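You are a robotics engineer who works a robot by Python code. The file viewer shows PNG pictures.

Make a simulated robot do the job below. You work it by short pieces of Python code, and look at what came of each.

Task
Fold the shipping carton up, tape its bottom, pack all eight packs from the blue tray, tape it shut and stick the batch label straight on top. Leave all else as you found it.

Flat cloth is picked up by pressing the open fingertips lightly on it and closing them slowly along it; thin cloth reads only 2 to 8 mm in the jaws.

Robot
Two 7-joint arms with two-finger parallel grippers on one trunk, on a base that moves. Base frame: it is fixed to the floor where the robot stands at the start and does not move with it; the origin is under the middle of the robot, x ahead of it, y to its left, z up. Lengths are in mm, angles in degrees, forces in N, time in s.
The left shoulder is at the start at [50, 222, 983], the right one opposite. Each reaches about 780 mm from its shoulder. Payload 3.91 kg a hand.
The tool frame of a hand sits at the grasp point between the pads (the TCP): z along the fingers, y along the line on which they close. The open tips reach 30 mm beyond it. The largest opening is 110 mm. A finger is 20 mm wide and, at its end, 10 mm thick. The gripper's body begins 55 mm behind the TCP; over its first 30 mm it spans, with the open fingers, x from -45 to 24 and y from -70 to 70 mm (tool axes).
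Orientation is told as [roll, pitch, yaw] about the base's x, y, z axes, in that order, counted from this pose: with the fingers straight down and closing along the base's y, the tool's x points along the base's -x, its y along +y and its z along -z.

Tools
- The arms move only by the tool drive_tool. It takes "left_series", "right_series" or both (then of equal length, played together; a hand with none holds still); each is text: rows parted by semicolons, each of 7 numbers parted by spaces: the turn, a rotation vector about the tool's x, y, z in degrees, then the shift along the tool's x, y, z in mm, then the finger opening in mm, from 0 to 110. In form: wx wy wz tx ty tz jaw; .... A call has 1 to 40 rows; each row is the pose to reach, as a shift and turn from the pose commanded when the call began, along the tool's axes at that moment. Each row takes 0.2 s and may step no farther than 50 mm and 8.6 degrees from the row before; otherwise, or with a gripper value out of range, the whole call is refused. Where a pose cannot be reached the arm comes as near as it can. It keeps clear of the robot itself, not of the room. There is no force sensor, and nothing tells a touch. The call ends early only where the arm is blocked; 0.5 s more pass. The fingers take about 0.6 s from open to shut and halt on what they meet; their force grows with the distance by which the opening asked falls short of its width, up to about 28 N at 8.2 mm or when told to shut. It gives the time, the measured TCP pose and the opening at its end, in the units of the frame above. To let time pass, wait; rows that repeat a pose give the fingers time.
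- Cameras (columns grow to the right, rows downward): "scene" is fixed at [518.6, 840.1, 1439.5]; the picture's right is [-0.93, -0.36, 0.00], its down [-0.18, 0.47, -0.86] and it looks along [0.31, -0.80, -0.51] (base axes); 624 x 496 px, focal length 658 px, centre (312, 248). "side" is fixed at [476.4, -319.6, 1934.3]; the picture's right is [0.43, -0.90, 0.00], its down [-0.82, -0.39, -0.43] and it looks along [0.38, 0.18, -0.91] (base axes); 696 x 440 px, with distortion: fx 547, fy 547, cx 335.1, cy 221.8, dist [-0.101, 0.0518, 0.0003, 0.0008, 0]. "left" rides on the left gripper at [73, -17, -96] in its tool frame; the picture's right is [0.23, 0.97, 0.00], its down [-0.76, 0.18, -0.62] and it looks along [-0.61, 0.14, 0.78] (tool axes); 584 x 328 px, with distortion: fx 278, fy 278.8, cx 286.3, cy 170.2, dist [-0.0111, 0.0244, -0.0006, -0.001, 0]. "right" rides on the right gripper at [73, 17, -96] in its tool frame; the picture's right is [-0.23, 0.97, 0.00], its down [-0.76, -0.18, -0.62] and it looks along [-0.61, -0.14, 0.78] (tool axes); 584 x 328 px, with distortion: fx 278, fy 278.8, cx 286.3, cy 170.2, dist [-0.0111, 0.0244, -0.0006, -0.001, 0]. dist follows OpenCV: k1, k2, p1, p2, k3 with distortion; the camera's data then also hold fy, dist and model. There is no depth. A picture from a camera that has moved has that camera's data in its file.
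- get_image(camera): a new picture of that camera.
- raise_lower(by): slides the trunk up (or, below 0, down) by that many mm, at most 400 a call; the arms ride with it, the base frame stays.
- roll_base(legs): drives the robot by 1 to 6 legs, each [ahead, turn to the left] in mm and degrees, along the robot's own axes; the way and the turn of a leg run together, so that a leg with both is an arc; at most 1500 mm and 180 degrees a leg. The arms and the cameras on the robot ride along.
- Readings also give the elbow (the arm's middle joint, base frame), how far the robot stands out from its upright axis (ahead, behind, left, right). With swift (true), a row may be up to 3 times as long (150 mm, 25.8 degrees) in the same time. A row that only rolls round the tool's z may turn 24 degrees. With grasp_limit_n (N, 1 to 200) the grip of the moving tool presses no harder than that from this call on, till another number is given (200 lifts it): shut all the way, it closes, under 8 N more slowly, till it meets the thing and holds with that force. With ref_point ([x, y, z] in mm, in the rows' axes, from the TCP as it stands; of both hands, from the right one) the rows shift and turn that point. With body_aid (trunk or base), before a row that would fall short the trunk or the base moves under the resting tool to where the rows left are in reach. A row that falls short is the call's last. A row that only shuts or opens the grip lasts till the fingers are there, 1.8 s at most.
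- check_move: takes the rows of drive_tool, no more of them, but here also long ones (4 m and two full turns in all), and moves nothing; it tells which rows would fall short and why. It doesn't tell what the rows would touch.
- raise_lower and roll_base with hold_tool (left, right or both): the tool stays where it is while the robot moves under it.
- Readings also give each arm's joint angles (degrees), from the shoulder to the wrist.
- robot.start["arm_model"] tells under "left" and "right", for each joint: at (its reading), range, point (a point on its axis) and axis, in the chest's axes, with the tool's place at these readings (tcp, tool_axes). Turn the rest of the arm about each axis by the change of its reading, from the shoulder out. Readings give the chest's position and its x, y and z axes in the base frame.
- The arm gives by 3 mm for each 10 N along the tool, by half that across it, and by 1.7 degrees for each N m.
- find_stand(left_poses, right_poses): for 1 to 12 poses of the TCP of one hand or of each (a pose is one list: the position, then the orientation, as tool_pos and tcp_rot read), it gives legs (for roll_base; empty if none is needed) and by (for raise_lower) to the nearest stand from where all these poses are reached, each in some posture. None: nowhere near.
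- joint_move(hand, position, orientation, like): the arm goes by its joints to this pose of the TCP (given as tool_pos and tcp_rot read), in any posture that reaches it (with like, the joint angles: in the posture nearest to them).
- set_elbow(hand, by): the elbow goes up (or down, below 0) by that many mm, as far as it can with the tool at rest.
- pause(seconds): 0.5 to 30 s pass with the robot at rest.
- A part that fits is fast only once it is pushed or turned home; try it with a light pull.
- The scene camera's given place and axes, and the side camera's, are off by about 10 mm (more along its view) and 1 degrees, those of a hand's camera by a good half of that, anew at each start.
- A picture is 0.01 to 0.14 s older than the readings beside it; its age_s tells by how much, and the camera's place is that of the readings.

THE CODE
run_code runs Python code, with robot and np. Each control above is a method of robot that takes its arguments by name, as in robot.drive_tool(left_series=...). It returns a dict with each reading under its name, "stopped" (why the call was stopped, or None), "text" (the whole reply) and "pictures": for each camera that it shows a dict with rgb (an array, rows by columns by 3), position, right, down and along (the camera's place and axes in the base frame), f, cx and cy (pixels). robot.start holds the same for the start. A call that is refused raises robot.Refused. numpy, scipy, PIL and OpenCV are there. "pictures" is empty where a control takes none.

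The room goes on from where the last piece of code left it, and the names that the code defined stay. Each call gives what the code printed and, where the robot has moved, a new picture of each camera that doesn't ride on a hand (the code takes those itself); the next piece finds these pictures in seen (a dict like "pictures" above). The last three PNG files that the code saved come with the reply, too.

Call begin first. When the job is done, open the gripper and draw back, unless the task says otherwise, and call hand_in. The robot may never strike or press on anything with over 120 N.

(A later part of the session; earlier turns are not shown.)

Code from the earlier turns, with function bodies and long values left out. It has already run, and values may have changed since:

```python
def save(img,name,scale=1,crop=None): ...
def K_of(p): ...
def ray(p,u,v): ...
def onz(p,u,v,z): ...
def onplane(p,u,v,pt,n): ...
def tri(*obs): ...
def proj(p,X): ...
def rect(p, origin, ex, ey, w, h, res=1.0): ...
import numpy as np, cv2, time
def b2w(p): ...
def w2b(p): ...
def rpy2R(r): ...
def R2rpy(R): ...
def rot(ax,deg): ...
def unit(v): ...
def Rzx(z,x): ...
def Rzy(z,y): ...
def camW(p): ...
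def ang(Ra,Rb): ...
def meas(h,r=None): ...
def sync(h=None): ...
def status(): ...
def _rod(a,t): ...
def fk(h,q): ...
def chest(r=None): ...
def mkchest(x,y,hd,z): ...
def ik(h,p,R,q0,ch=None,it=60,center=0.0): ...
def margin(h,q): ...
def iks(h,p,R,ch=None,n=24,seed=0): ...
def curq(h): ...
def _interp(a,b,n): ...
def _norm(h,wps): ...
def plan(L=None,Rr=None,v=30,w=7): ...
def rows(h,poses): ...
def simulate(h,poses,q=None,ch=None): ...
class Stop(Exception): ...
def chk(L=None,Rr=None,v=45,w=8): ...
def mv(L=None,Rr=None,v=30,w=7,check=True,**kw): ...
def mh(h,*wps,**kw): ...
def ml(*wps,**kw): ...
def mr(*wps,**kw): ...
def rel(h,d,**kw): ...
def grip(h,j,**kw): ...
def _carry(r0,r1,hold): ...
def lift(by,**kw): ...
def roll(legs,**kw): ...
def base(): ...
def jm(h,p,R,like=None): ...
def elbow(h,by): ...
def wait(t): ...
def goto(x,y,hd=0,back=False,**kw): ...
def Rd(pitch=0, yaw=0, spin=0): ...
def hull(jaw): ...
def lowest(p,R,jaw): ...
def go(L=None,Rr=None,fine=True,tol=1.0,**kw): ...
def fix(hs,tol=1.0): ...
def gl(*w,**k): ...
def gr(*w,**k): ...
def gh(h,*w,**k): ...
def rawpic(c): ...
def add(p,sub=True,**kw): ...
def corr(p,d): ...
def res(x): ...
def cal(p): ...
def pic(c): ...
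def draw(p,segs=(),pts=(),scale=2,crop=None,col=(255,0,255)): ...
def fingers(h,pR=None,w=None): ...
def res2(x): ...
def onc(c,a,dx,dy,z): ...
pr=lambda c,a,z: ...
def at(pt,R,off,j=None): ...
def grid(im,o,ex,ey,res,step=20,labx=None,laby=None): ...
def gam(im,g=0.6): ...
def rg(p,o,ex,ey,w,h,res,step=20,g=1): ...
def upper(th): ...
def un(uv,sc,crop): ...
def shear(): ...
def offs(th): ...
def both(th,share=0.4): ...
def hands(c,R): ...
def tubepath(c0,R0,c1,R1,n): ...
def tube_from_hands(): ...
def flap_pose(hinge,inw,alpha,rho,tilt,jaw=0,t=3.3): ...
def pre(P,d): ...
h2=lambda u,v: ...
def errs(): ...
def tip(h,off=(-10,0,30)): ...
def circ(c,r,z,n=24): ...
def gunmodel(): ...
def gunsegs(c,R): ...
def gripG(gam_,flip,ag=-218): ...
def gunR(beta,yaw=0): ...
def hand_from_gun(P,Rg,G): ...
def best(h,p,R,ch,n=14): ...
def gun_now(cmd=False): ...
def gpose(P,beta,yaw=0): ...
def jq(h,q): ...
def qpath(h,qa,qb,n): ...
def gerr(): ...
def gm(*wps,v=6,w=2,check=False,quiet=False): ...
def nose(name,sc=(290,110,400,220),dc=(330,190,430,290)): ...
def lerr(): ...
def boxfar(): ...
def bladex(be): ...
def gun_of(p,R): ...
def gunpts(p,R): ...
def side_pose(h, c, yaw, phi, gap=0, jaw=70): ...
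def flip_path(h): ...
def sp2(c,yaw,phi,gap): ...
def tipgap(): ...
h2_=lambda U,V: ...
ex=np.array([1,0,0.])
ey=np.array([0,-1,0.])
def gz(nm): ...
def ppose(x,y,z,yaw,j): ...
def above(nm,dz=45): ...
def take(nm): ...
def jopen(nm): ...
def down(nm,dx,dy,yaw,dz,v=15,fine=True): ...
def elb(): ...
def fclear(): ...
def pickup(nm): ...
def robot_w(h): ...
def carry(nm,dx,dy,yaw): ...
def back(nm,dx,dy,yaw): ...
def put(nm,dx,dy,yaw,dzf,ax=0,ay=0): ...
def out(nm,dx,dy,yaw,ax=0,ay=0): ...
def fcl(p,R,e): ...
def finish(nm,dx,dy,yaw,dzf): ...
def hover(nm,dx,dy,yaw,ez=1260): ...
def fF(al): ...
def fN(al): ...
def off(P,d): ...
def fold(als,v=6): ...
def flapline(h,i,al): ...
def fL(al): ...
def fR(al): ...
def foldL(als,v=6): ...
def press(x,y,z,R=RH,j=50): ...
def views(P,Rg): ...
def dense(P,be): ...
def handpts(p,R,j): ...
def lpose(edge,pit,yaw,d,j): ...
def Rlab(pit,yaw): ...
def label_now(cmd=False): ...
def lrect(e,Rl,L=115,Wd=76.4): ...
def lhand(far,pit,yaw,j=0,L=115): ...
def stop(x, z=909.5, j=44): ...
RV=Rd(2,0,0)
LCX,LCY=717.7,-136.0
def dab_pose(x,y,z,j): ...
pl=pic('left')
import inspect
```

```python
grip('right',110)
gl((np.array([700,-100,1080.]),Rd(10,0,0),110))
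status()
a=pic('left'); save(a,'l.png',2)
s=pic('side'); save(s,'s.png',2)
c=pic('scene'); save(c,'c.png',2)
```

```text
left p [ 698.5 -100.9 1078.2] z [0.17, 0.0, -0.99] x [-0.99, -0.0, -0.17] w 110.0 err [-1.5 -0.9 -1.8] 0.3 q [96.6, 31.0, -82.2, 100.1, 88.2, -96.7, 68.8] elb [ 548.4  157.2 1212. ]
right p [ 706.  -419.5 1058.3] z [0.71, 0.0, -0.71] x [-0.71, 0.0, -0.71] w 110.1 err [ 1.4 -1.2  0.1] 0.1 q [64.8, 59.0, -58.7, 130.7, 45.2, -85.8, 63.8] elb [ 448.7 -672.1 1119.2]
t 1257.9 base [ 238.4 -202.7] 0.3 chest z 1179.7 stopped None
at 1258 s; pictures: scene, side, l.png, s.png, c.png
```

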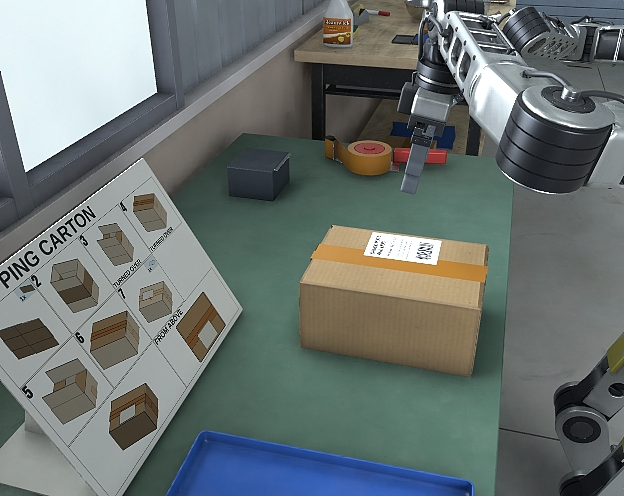

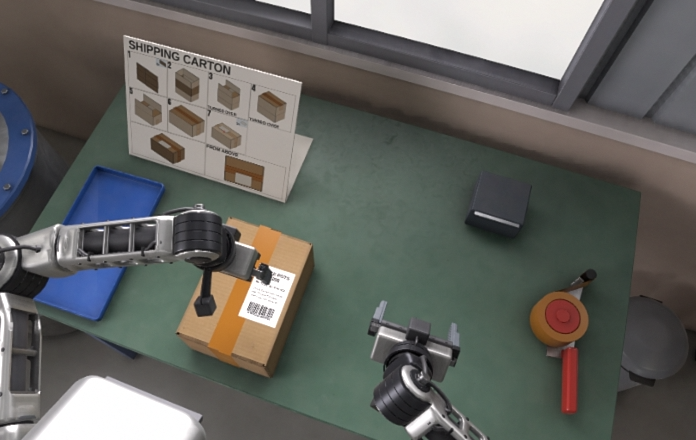

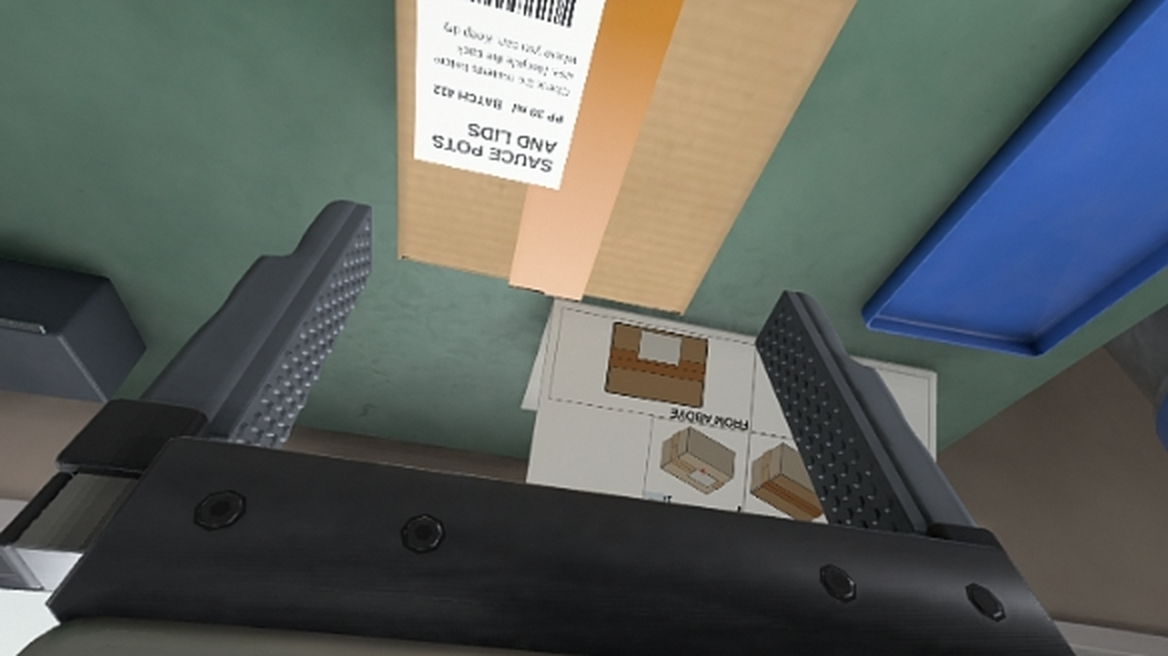

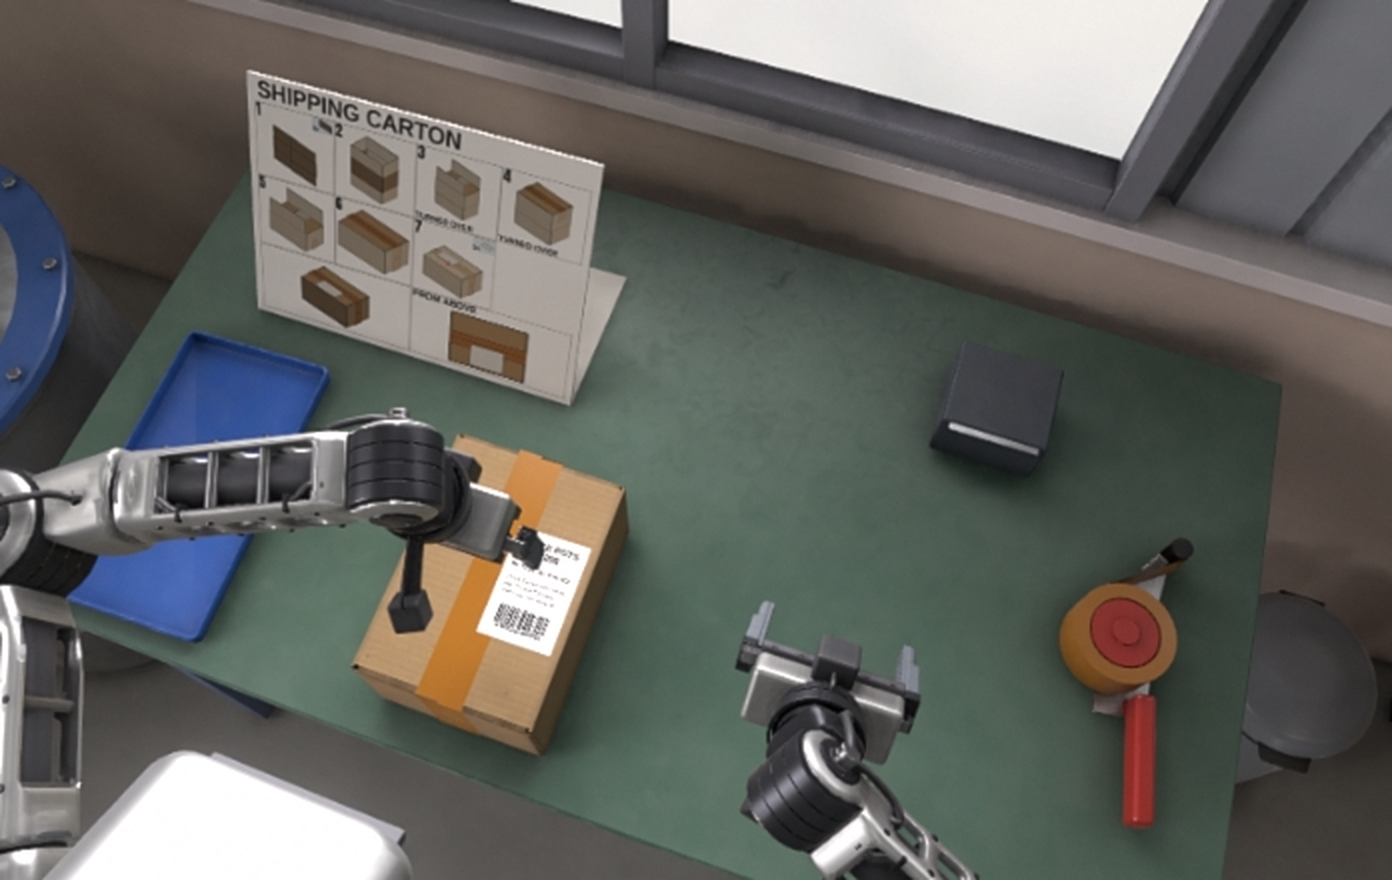

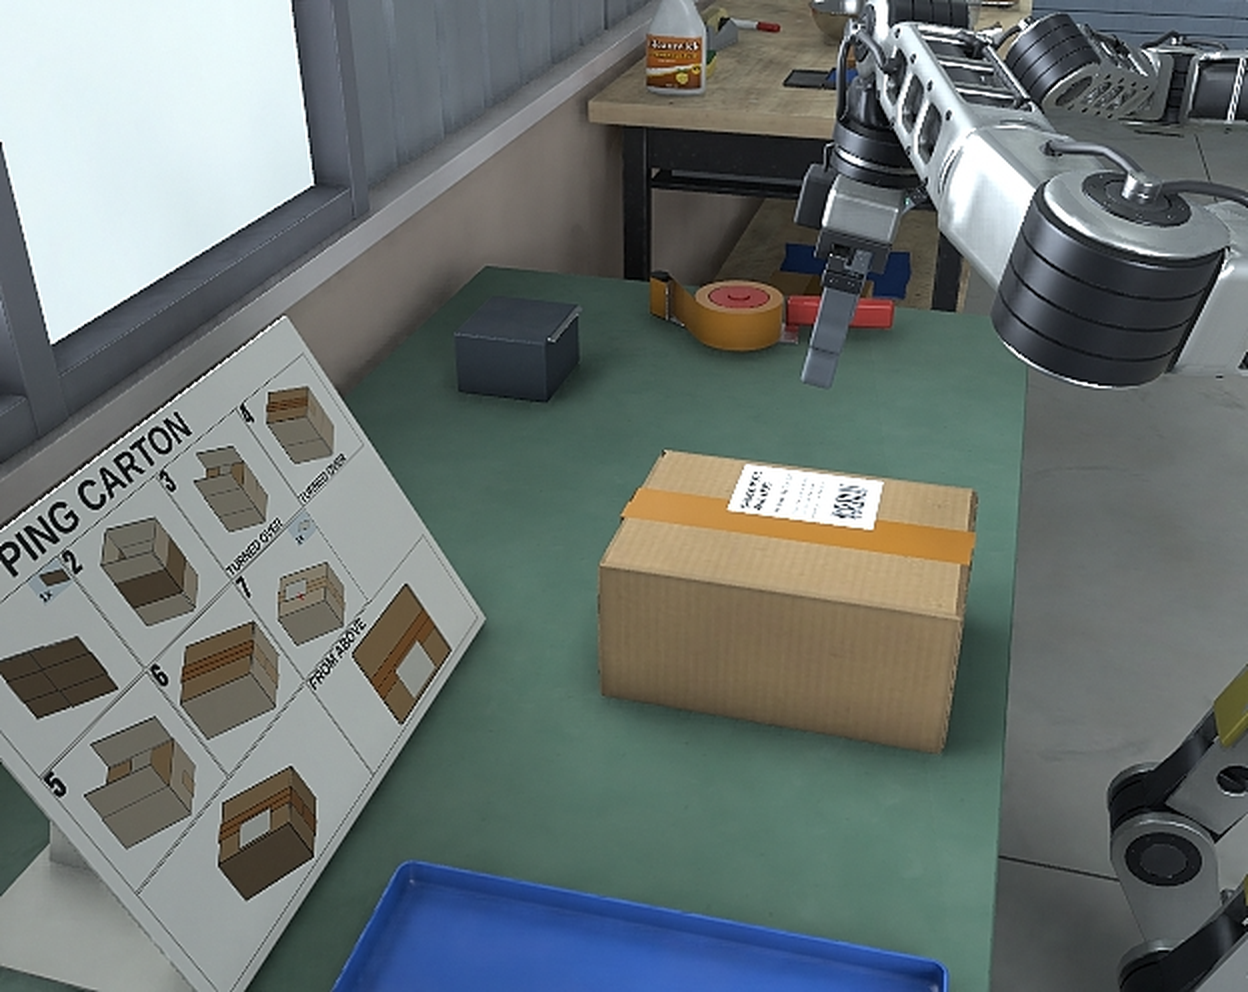

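```python
save(c,'c1.png',8,(285,215,365,300))
save(s,'s1.png',8,(170,310,290,390))
save(a,'a1.png',6,(190,90,360,180))
```

```text
at 1258 s; pictures: c1.png, s1.png, a1.png
```

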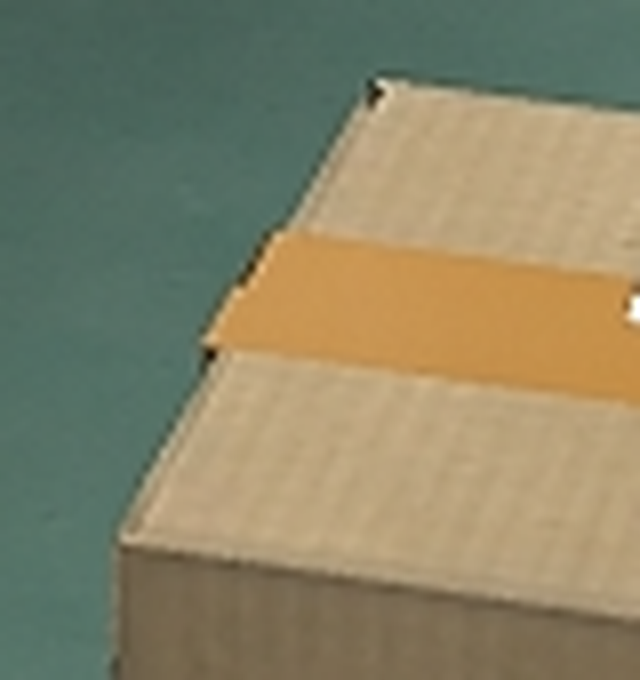

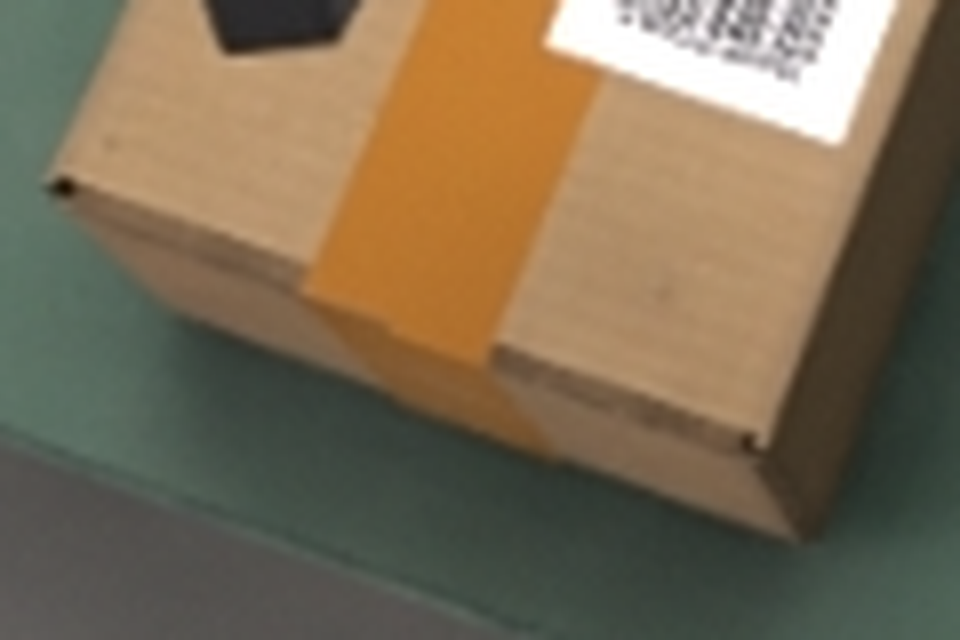

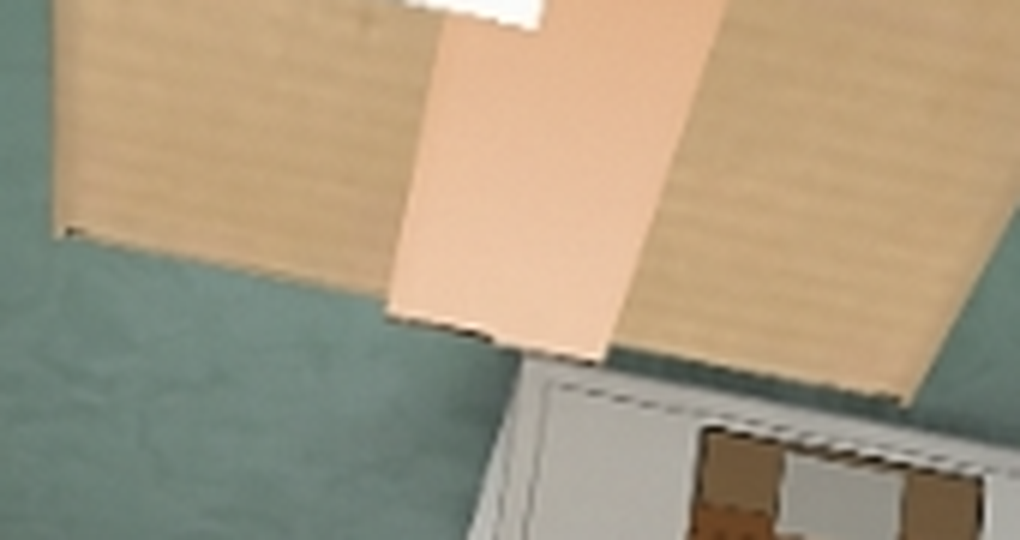

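```python
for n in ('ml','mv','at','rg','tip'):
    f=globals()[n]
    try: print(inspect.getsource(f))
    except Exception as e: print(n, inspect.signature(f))
print(RV, dab_pose(718,-150,930,0))
gl((np.array([733,-135,992.]),RV,110))
status()
ref=pic('left')
im0=rg(ref,np.array([570,-200,904.9]),ex,ey,300,220,0.5)
print(type(im0), np.asarray(im0).shape)
save(im0,'ref.png',2); save(ref,'l.png',2)
```

```text
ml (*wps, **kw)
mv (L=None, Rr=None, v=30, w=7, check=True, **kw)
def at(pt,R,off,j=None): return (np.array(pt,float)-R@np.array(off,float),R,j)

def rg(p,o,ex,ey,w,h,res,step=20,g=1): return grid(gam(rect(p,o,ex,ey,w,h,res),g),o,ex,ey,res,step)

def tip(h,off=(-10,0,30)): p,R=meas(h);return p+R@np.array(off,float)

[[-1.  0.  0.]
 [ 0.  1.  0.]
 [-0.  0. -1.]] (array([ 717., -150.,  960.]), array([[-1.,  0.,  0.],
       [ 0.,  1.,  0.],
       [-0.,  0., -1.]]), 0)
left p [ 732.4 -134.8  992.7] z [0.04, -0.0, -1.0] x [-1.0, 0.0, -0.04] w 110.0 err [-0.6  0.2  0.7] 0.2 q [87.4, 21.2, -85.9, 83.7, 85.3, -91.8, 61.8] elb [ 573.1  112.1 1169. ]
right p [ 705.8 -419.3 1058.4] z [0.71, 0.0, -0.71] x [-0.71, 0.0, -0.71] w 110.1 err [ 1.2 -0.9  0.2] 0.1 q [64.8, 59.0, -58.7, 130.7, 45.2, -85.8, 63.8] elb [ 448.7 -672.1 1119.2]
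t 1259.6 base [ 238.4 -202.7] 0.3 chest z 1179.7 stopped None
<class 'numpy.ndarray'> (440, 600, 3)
at 1260 s; pictures: scene, side, ref.png, l.png
```

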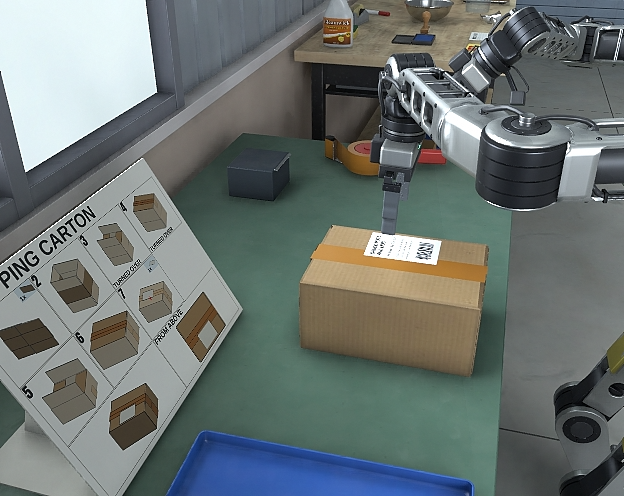

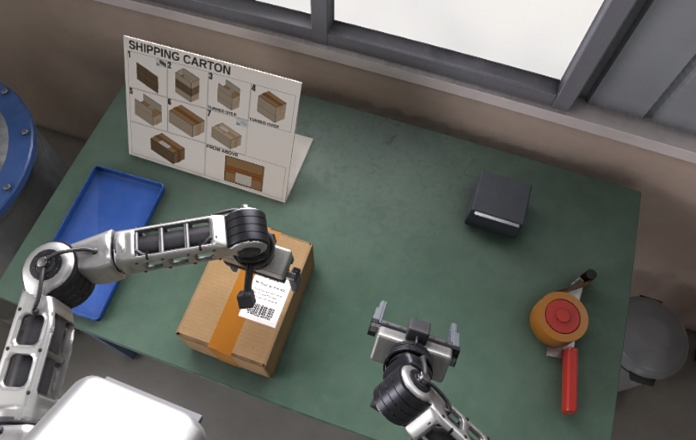

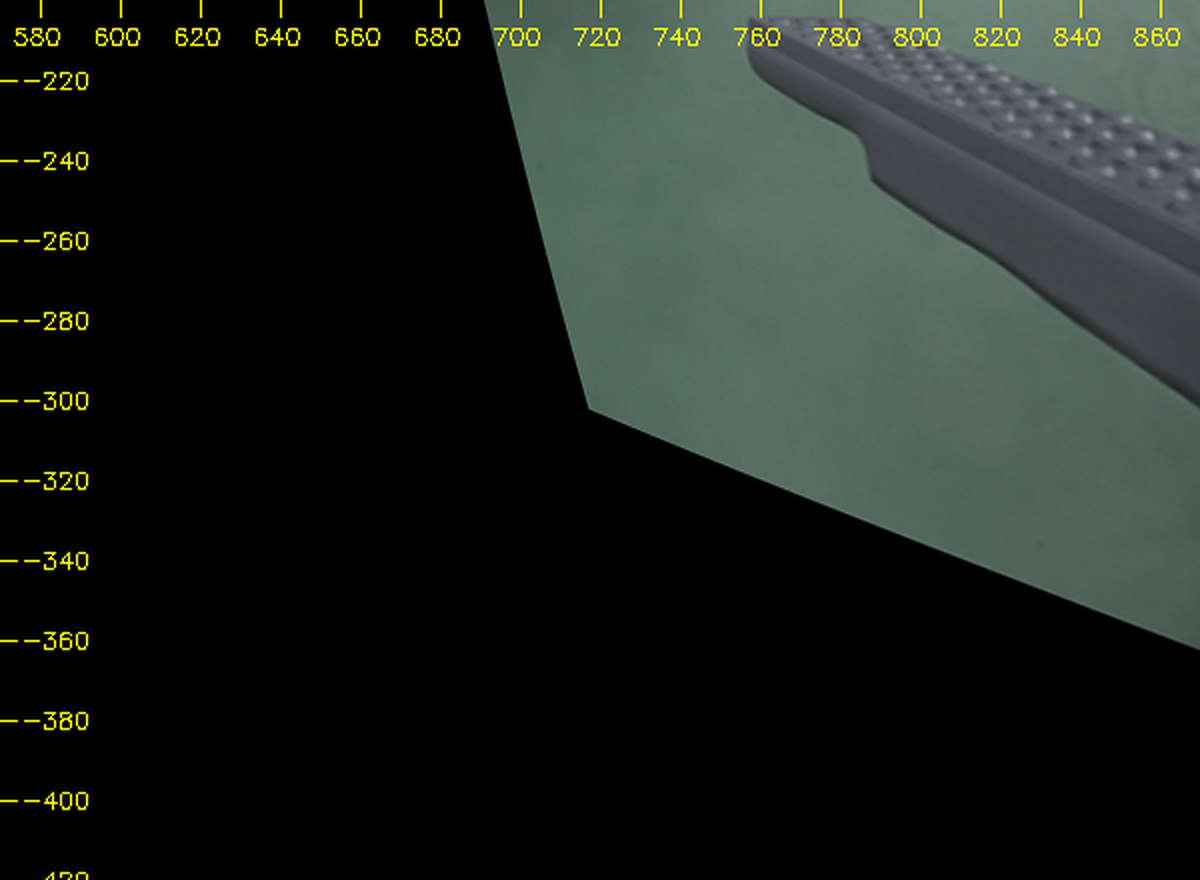

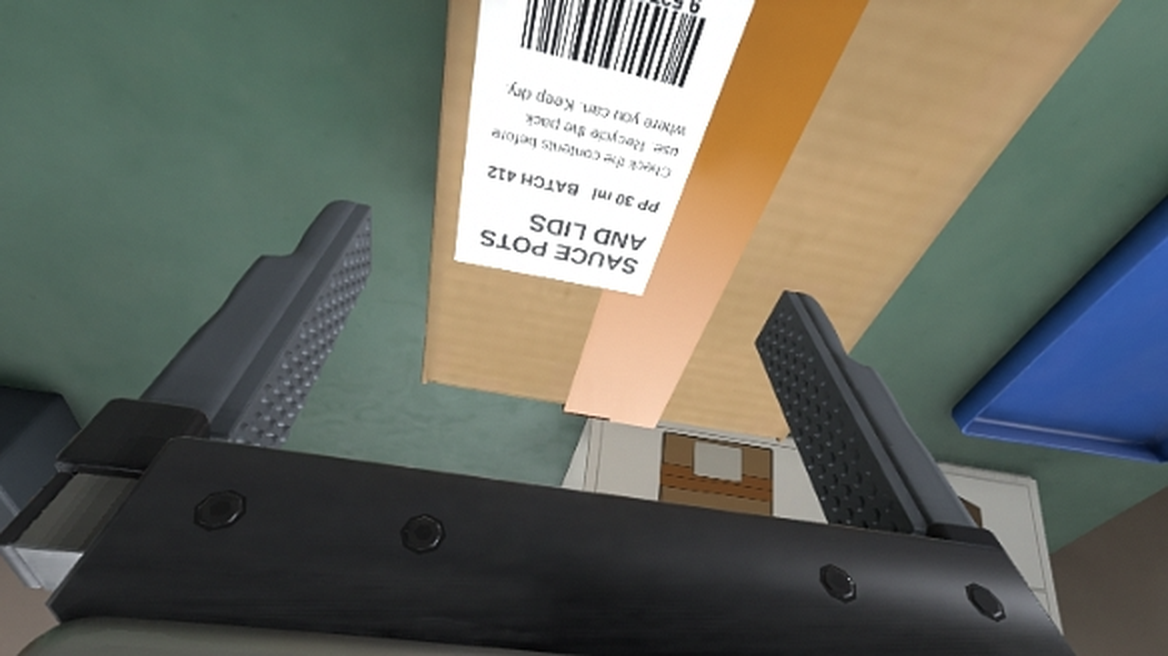

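```python
O=np.array([640,-60,904.9])
im0=rg(ref,O,ex,ey,230,140,0.25)
gl(dab_pose(716,-136,935,0))
wait(0.6)
gl(dab_pose(716,-136,912,0))
print(tip('left',(0,0,30)))
ml(dab_pose(716,-136,903.2,0),v=3)
print('down',tip('left',(0,0,30)))
ml(dab_pose(721,-136,903.2,0),v=1)
print('drag',tip('left',(0,0,30)))
ml(dab_pose(721,-136,925,0),v=6)
gl((np.array([733,-135,992.]),RV,110))
wait(0.6)
new=pic('left')
im1=rg(new,O,ex,ey,230,140,0.25)
save(np.vstack([im0,im1]),'cmp.png',1)
status()
```

```text
[ 715.5 -135.7  912.4]
down [ 716.9 -136.3  905.6]
drag [ 720.4 -137.4  904.9]
left p [ 733.5 -134.9  993.1] z [0.04, -0.0, -1.0] x [-1.0, 0.01, -0.04] w 110.1 err [0.5 0.1 1.1] 0.3 q [88.0, 20.8, -86.7, 83.1, 85.9, -91.3, 61.6] elb [ 573.5  108.8 1171.6]
right p [ 706.2 -418.6 1059.1] z [0.71, 0.0, -0.71] x [-0.71, 0.0, -0.71] w 110.1 err [ 1.6 -0.3  0.9] 0.1 q [64.8, 59.0, -58.7, 130.7, 45.2, -85.8, 63.8] elb [ 448.7 -672.1 1119.2]
t 1268.5 base [ 238.4 -202.7] 0.3 chest z 1180.6 stopped None
at 1268 s; pictures: scene, side, cmp.png
```

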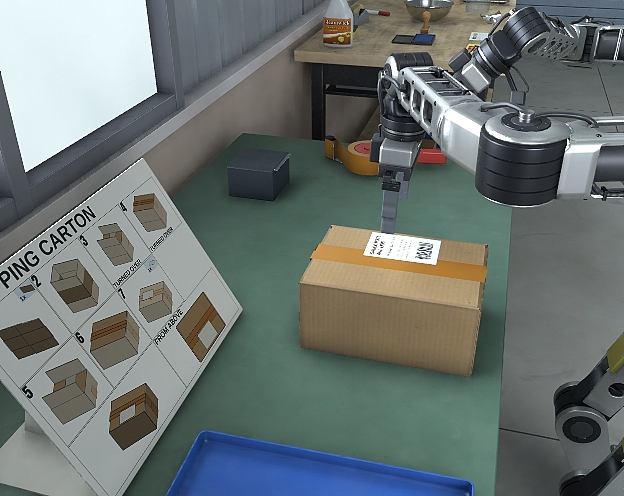

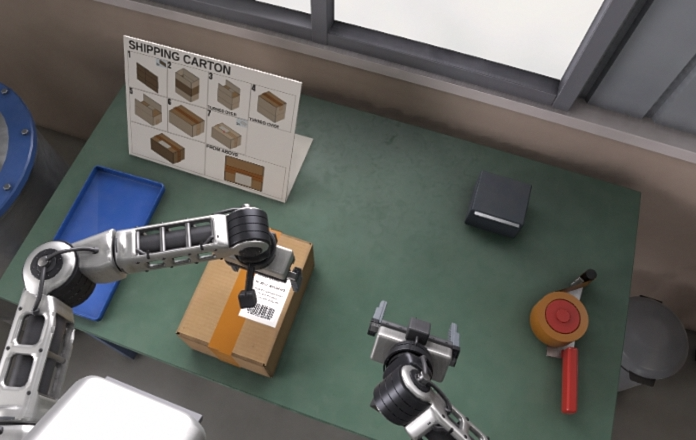

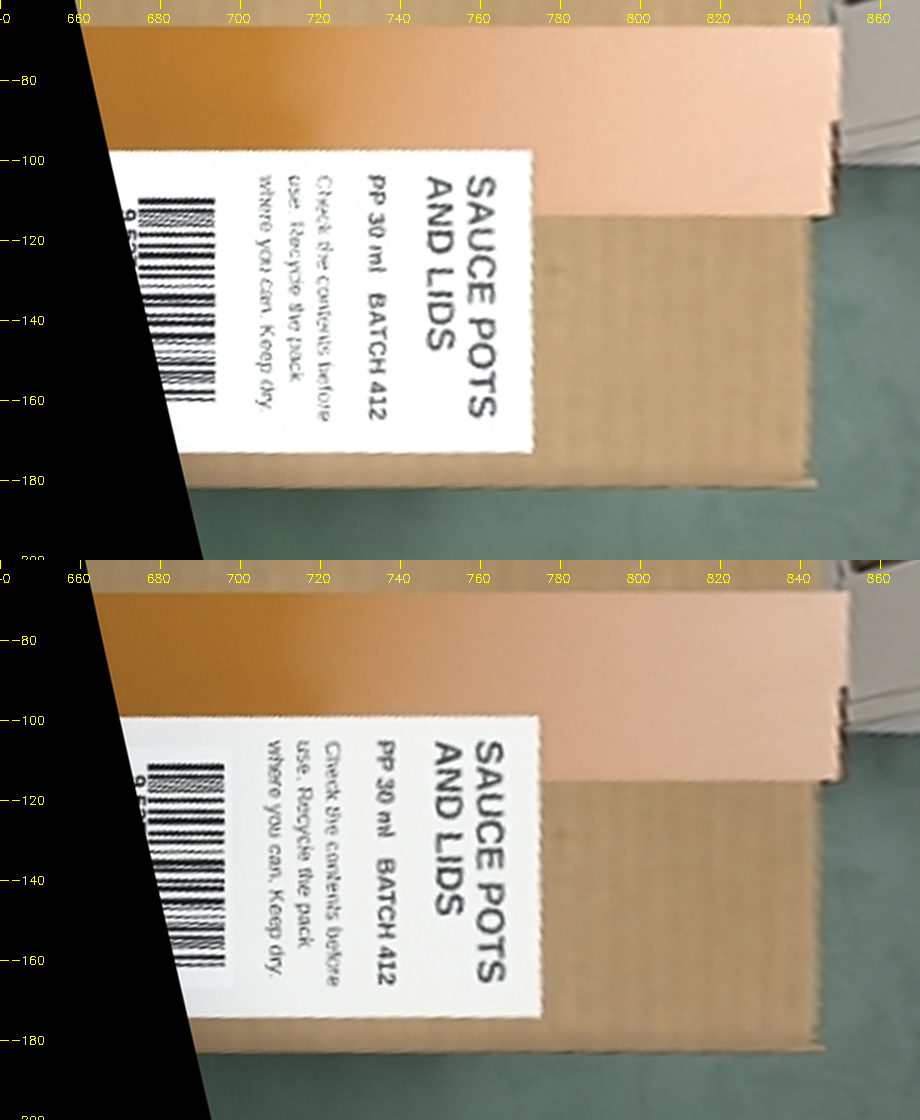

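```python
gl((np.array([690,-80,1080.]),Rd(15,0,0),110))
roll([[-220,0]])
wait(10)
status()
s=pic('side'); save(s,'s.png',2)
c=pic('scene'); save(c,'c.png',2)
s0=robot.start['pictures'].get('side')
if s0 is not None: save(s0['rgb'],'s0.png',2)
```

```text
left p [ 468.4  -82.4 1080.3] z [0.26, 0.0, -0.97] x [-0.97, -0.0, -0.26] w 110.1 err [-0.4 -0.1 -0.2] 0.1 q [96.3, 36.7, -81.9, 108.2, 84.2, -94.8, 70.5] elb [ 314.8  182.5 1214.2]
right p [ 483.  -420.9 1058. ] z [0.71, 0.0, -0.71] x [-0.71, 0.0, -0.71] w 110.1 err [-0.3  0.1 -0.1] 0.1 q [64.4, 59.1, -58.9, 130.7, 44.8, -85.5, 63.9] elb [ 222.7 -672.7 1117.4]
t 1282.2 base [  15.9 -201.2] 0.4 chest z 1183.0 stopped None
at 1282 s; pictures: scene, side, s.png, c.png, s0.png
```

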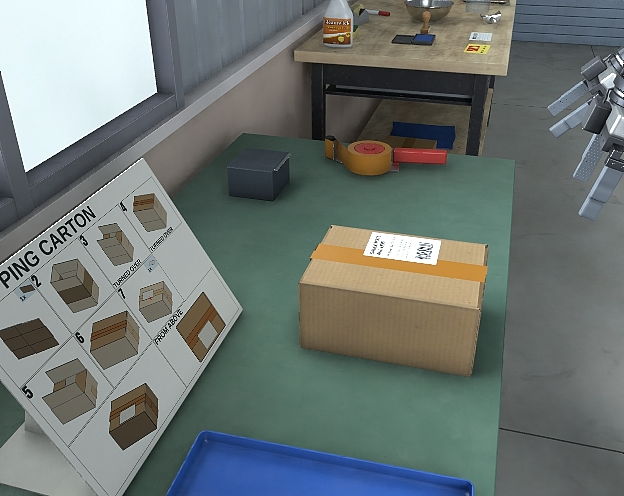

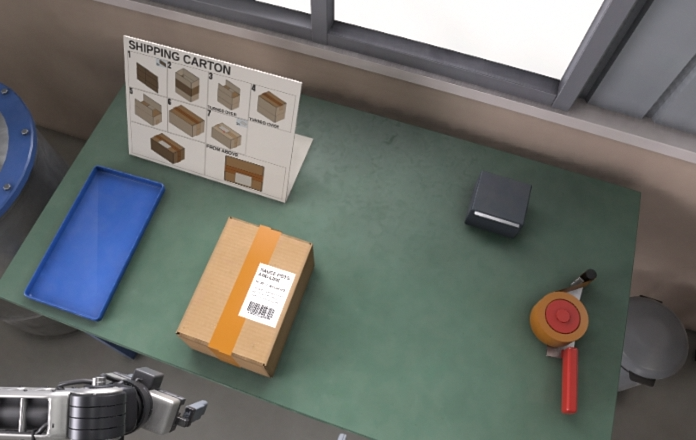

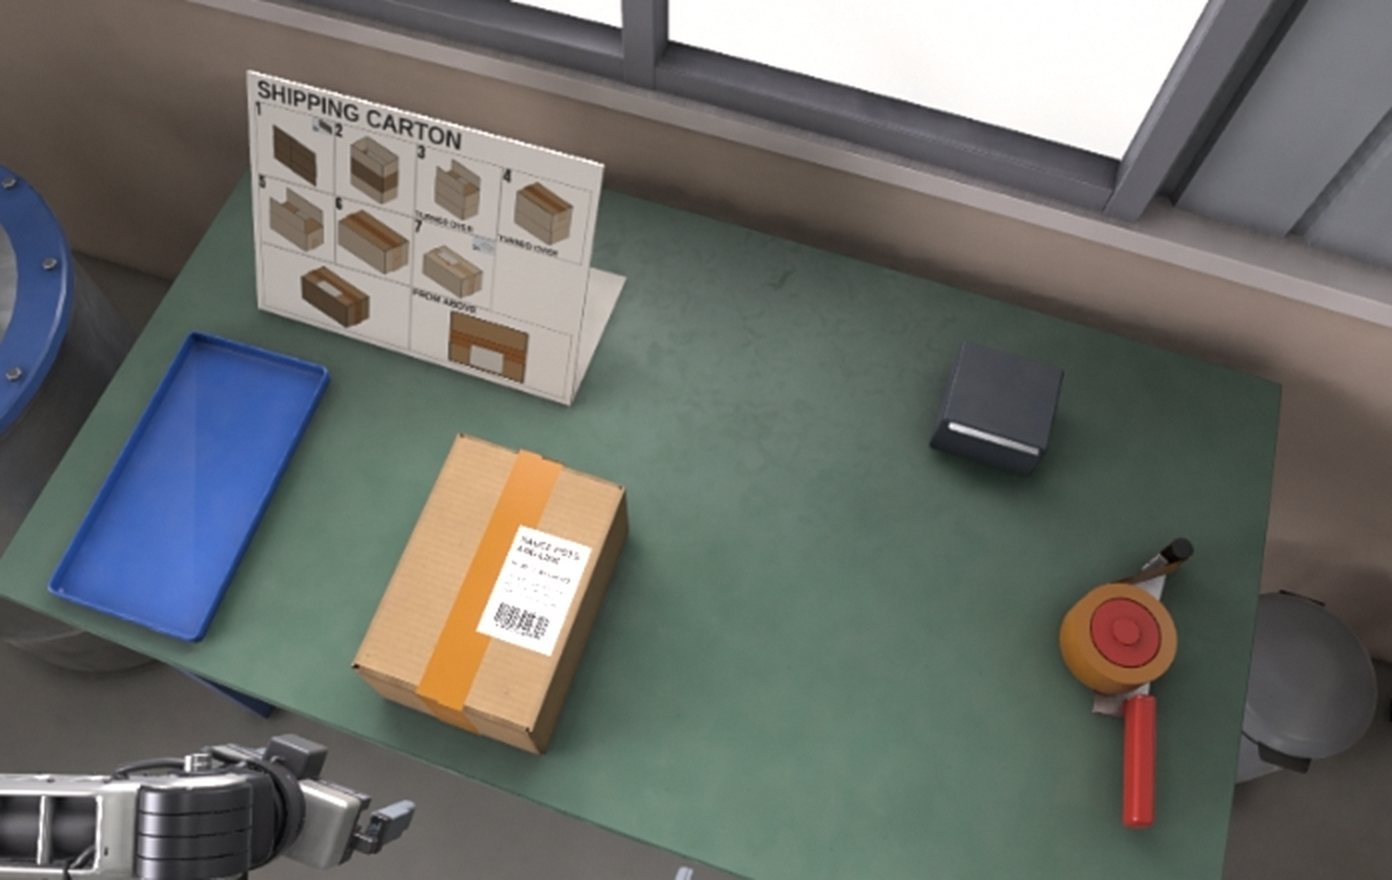

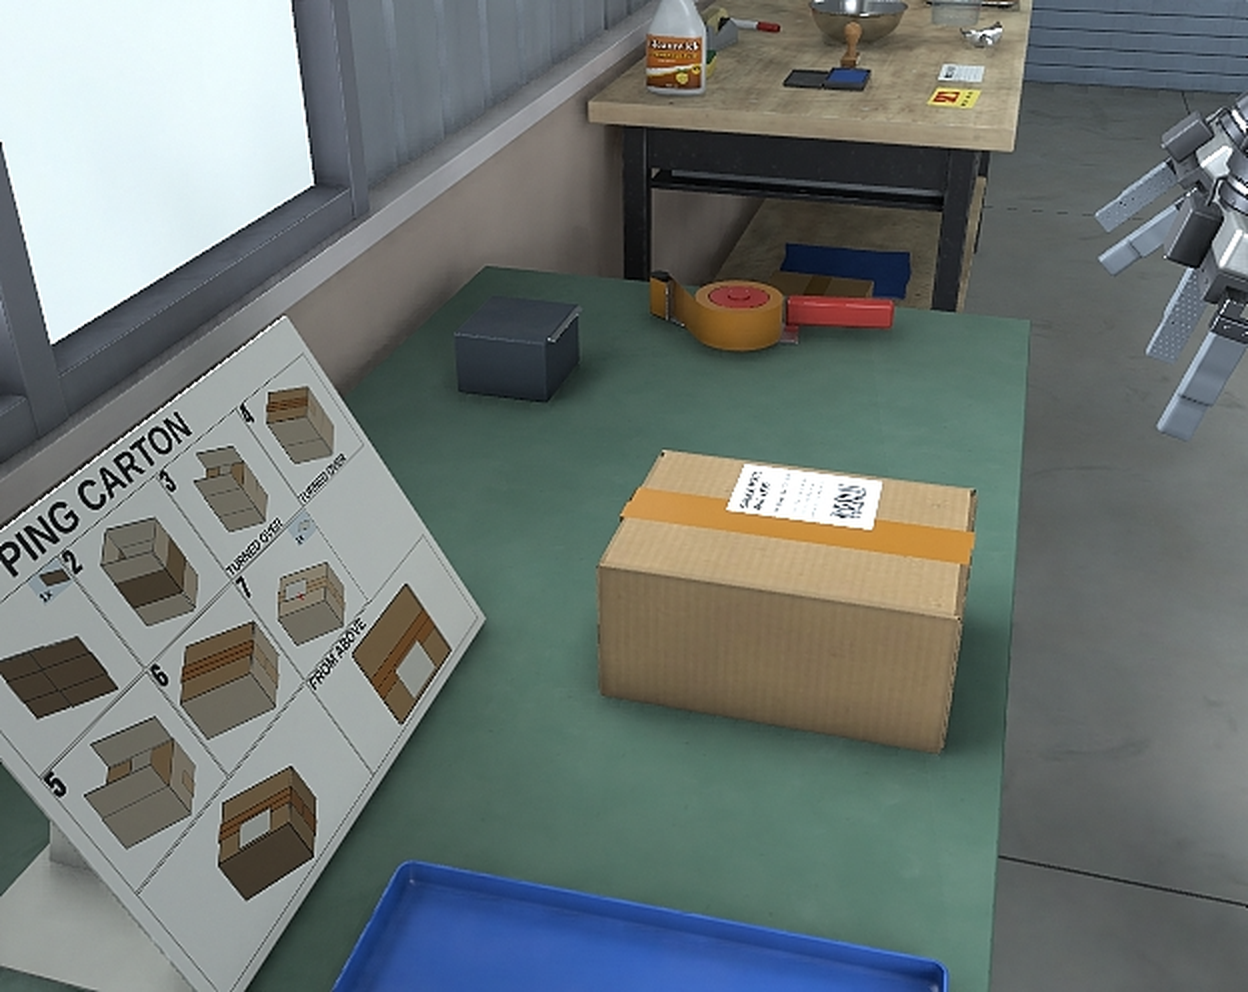

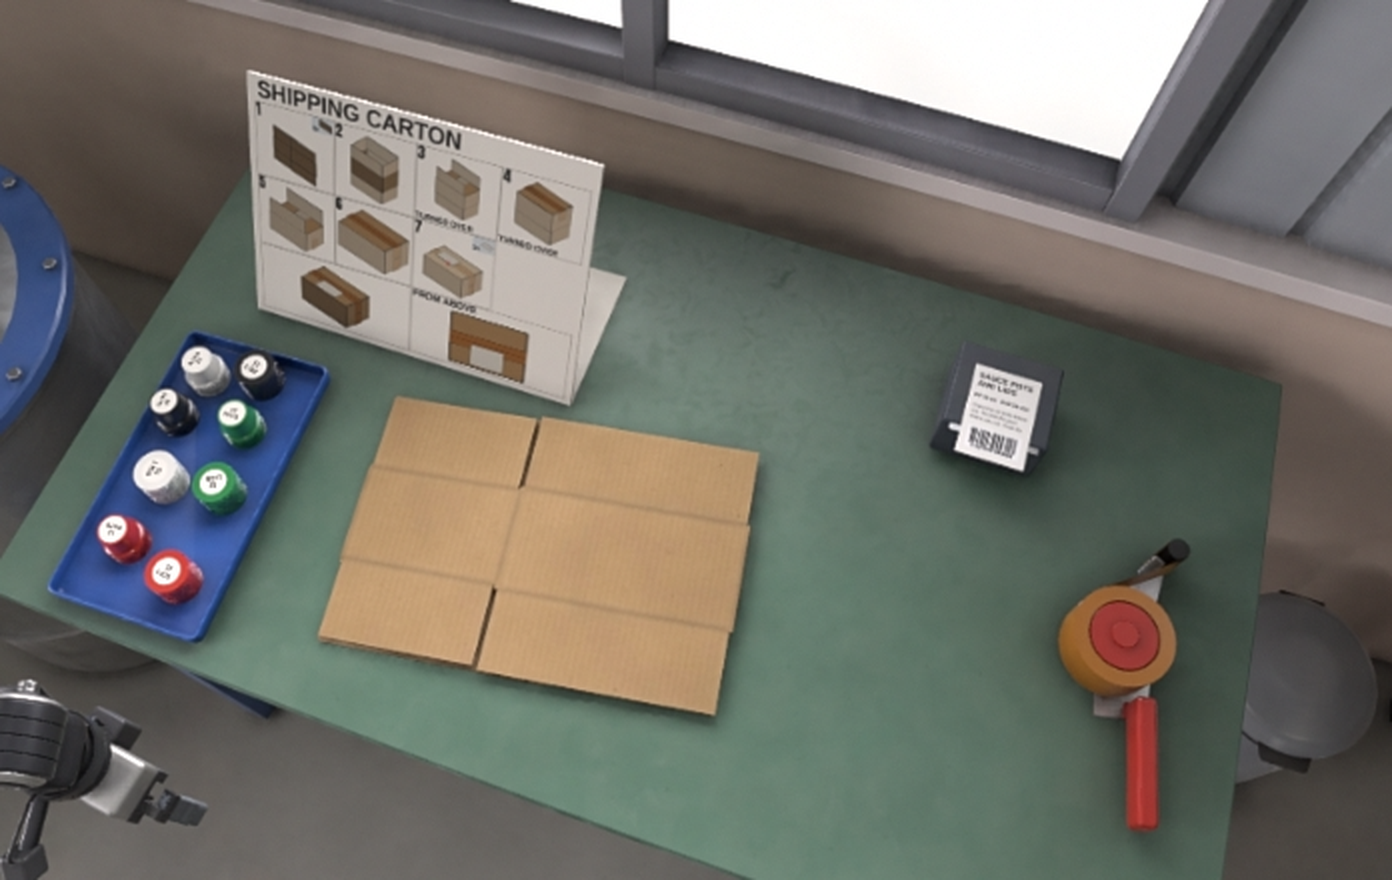

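Request:
hand_in()

```text
Handed in.
```

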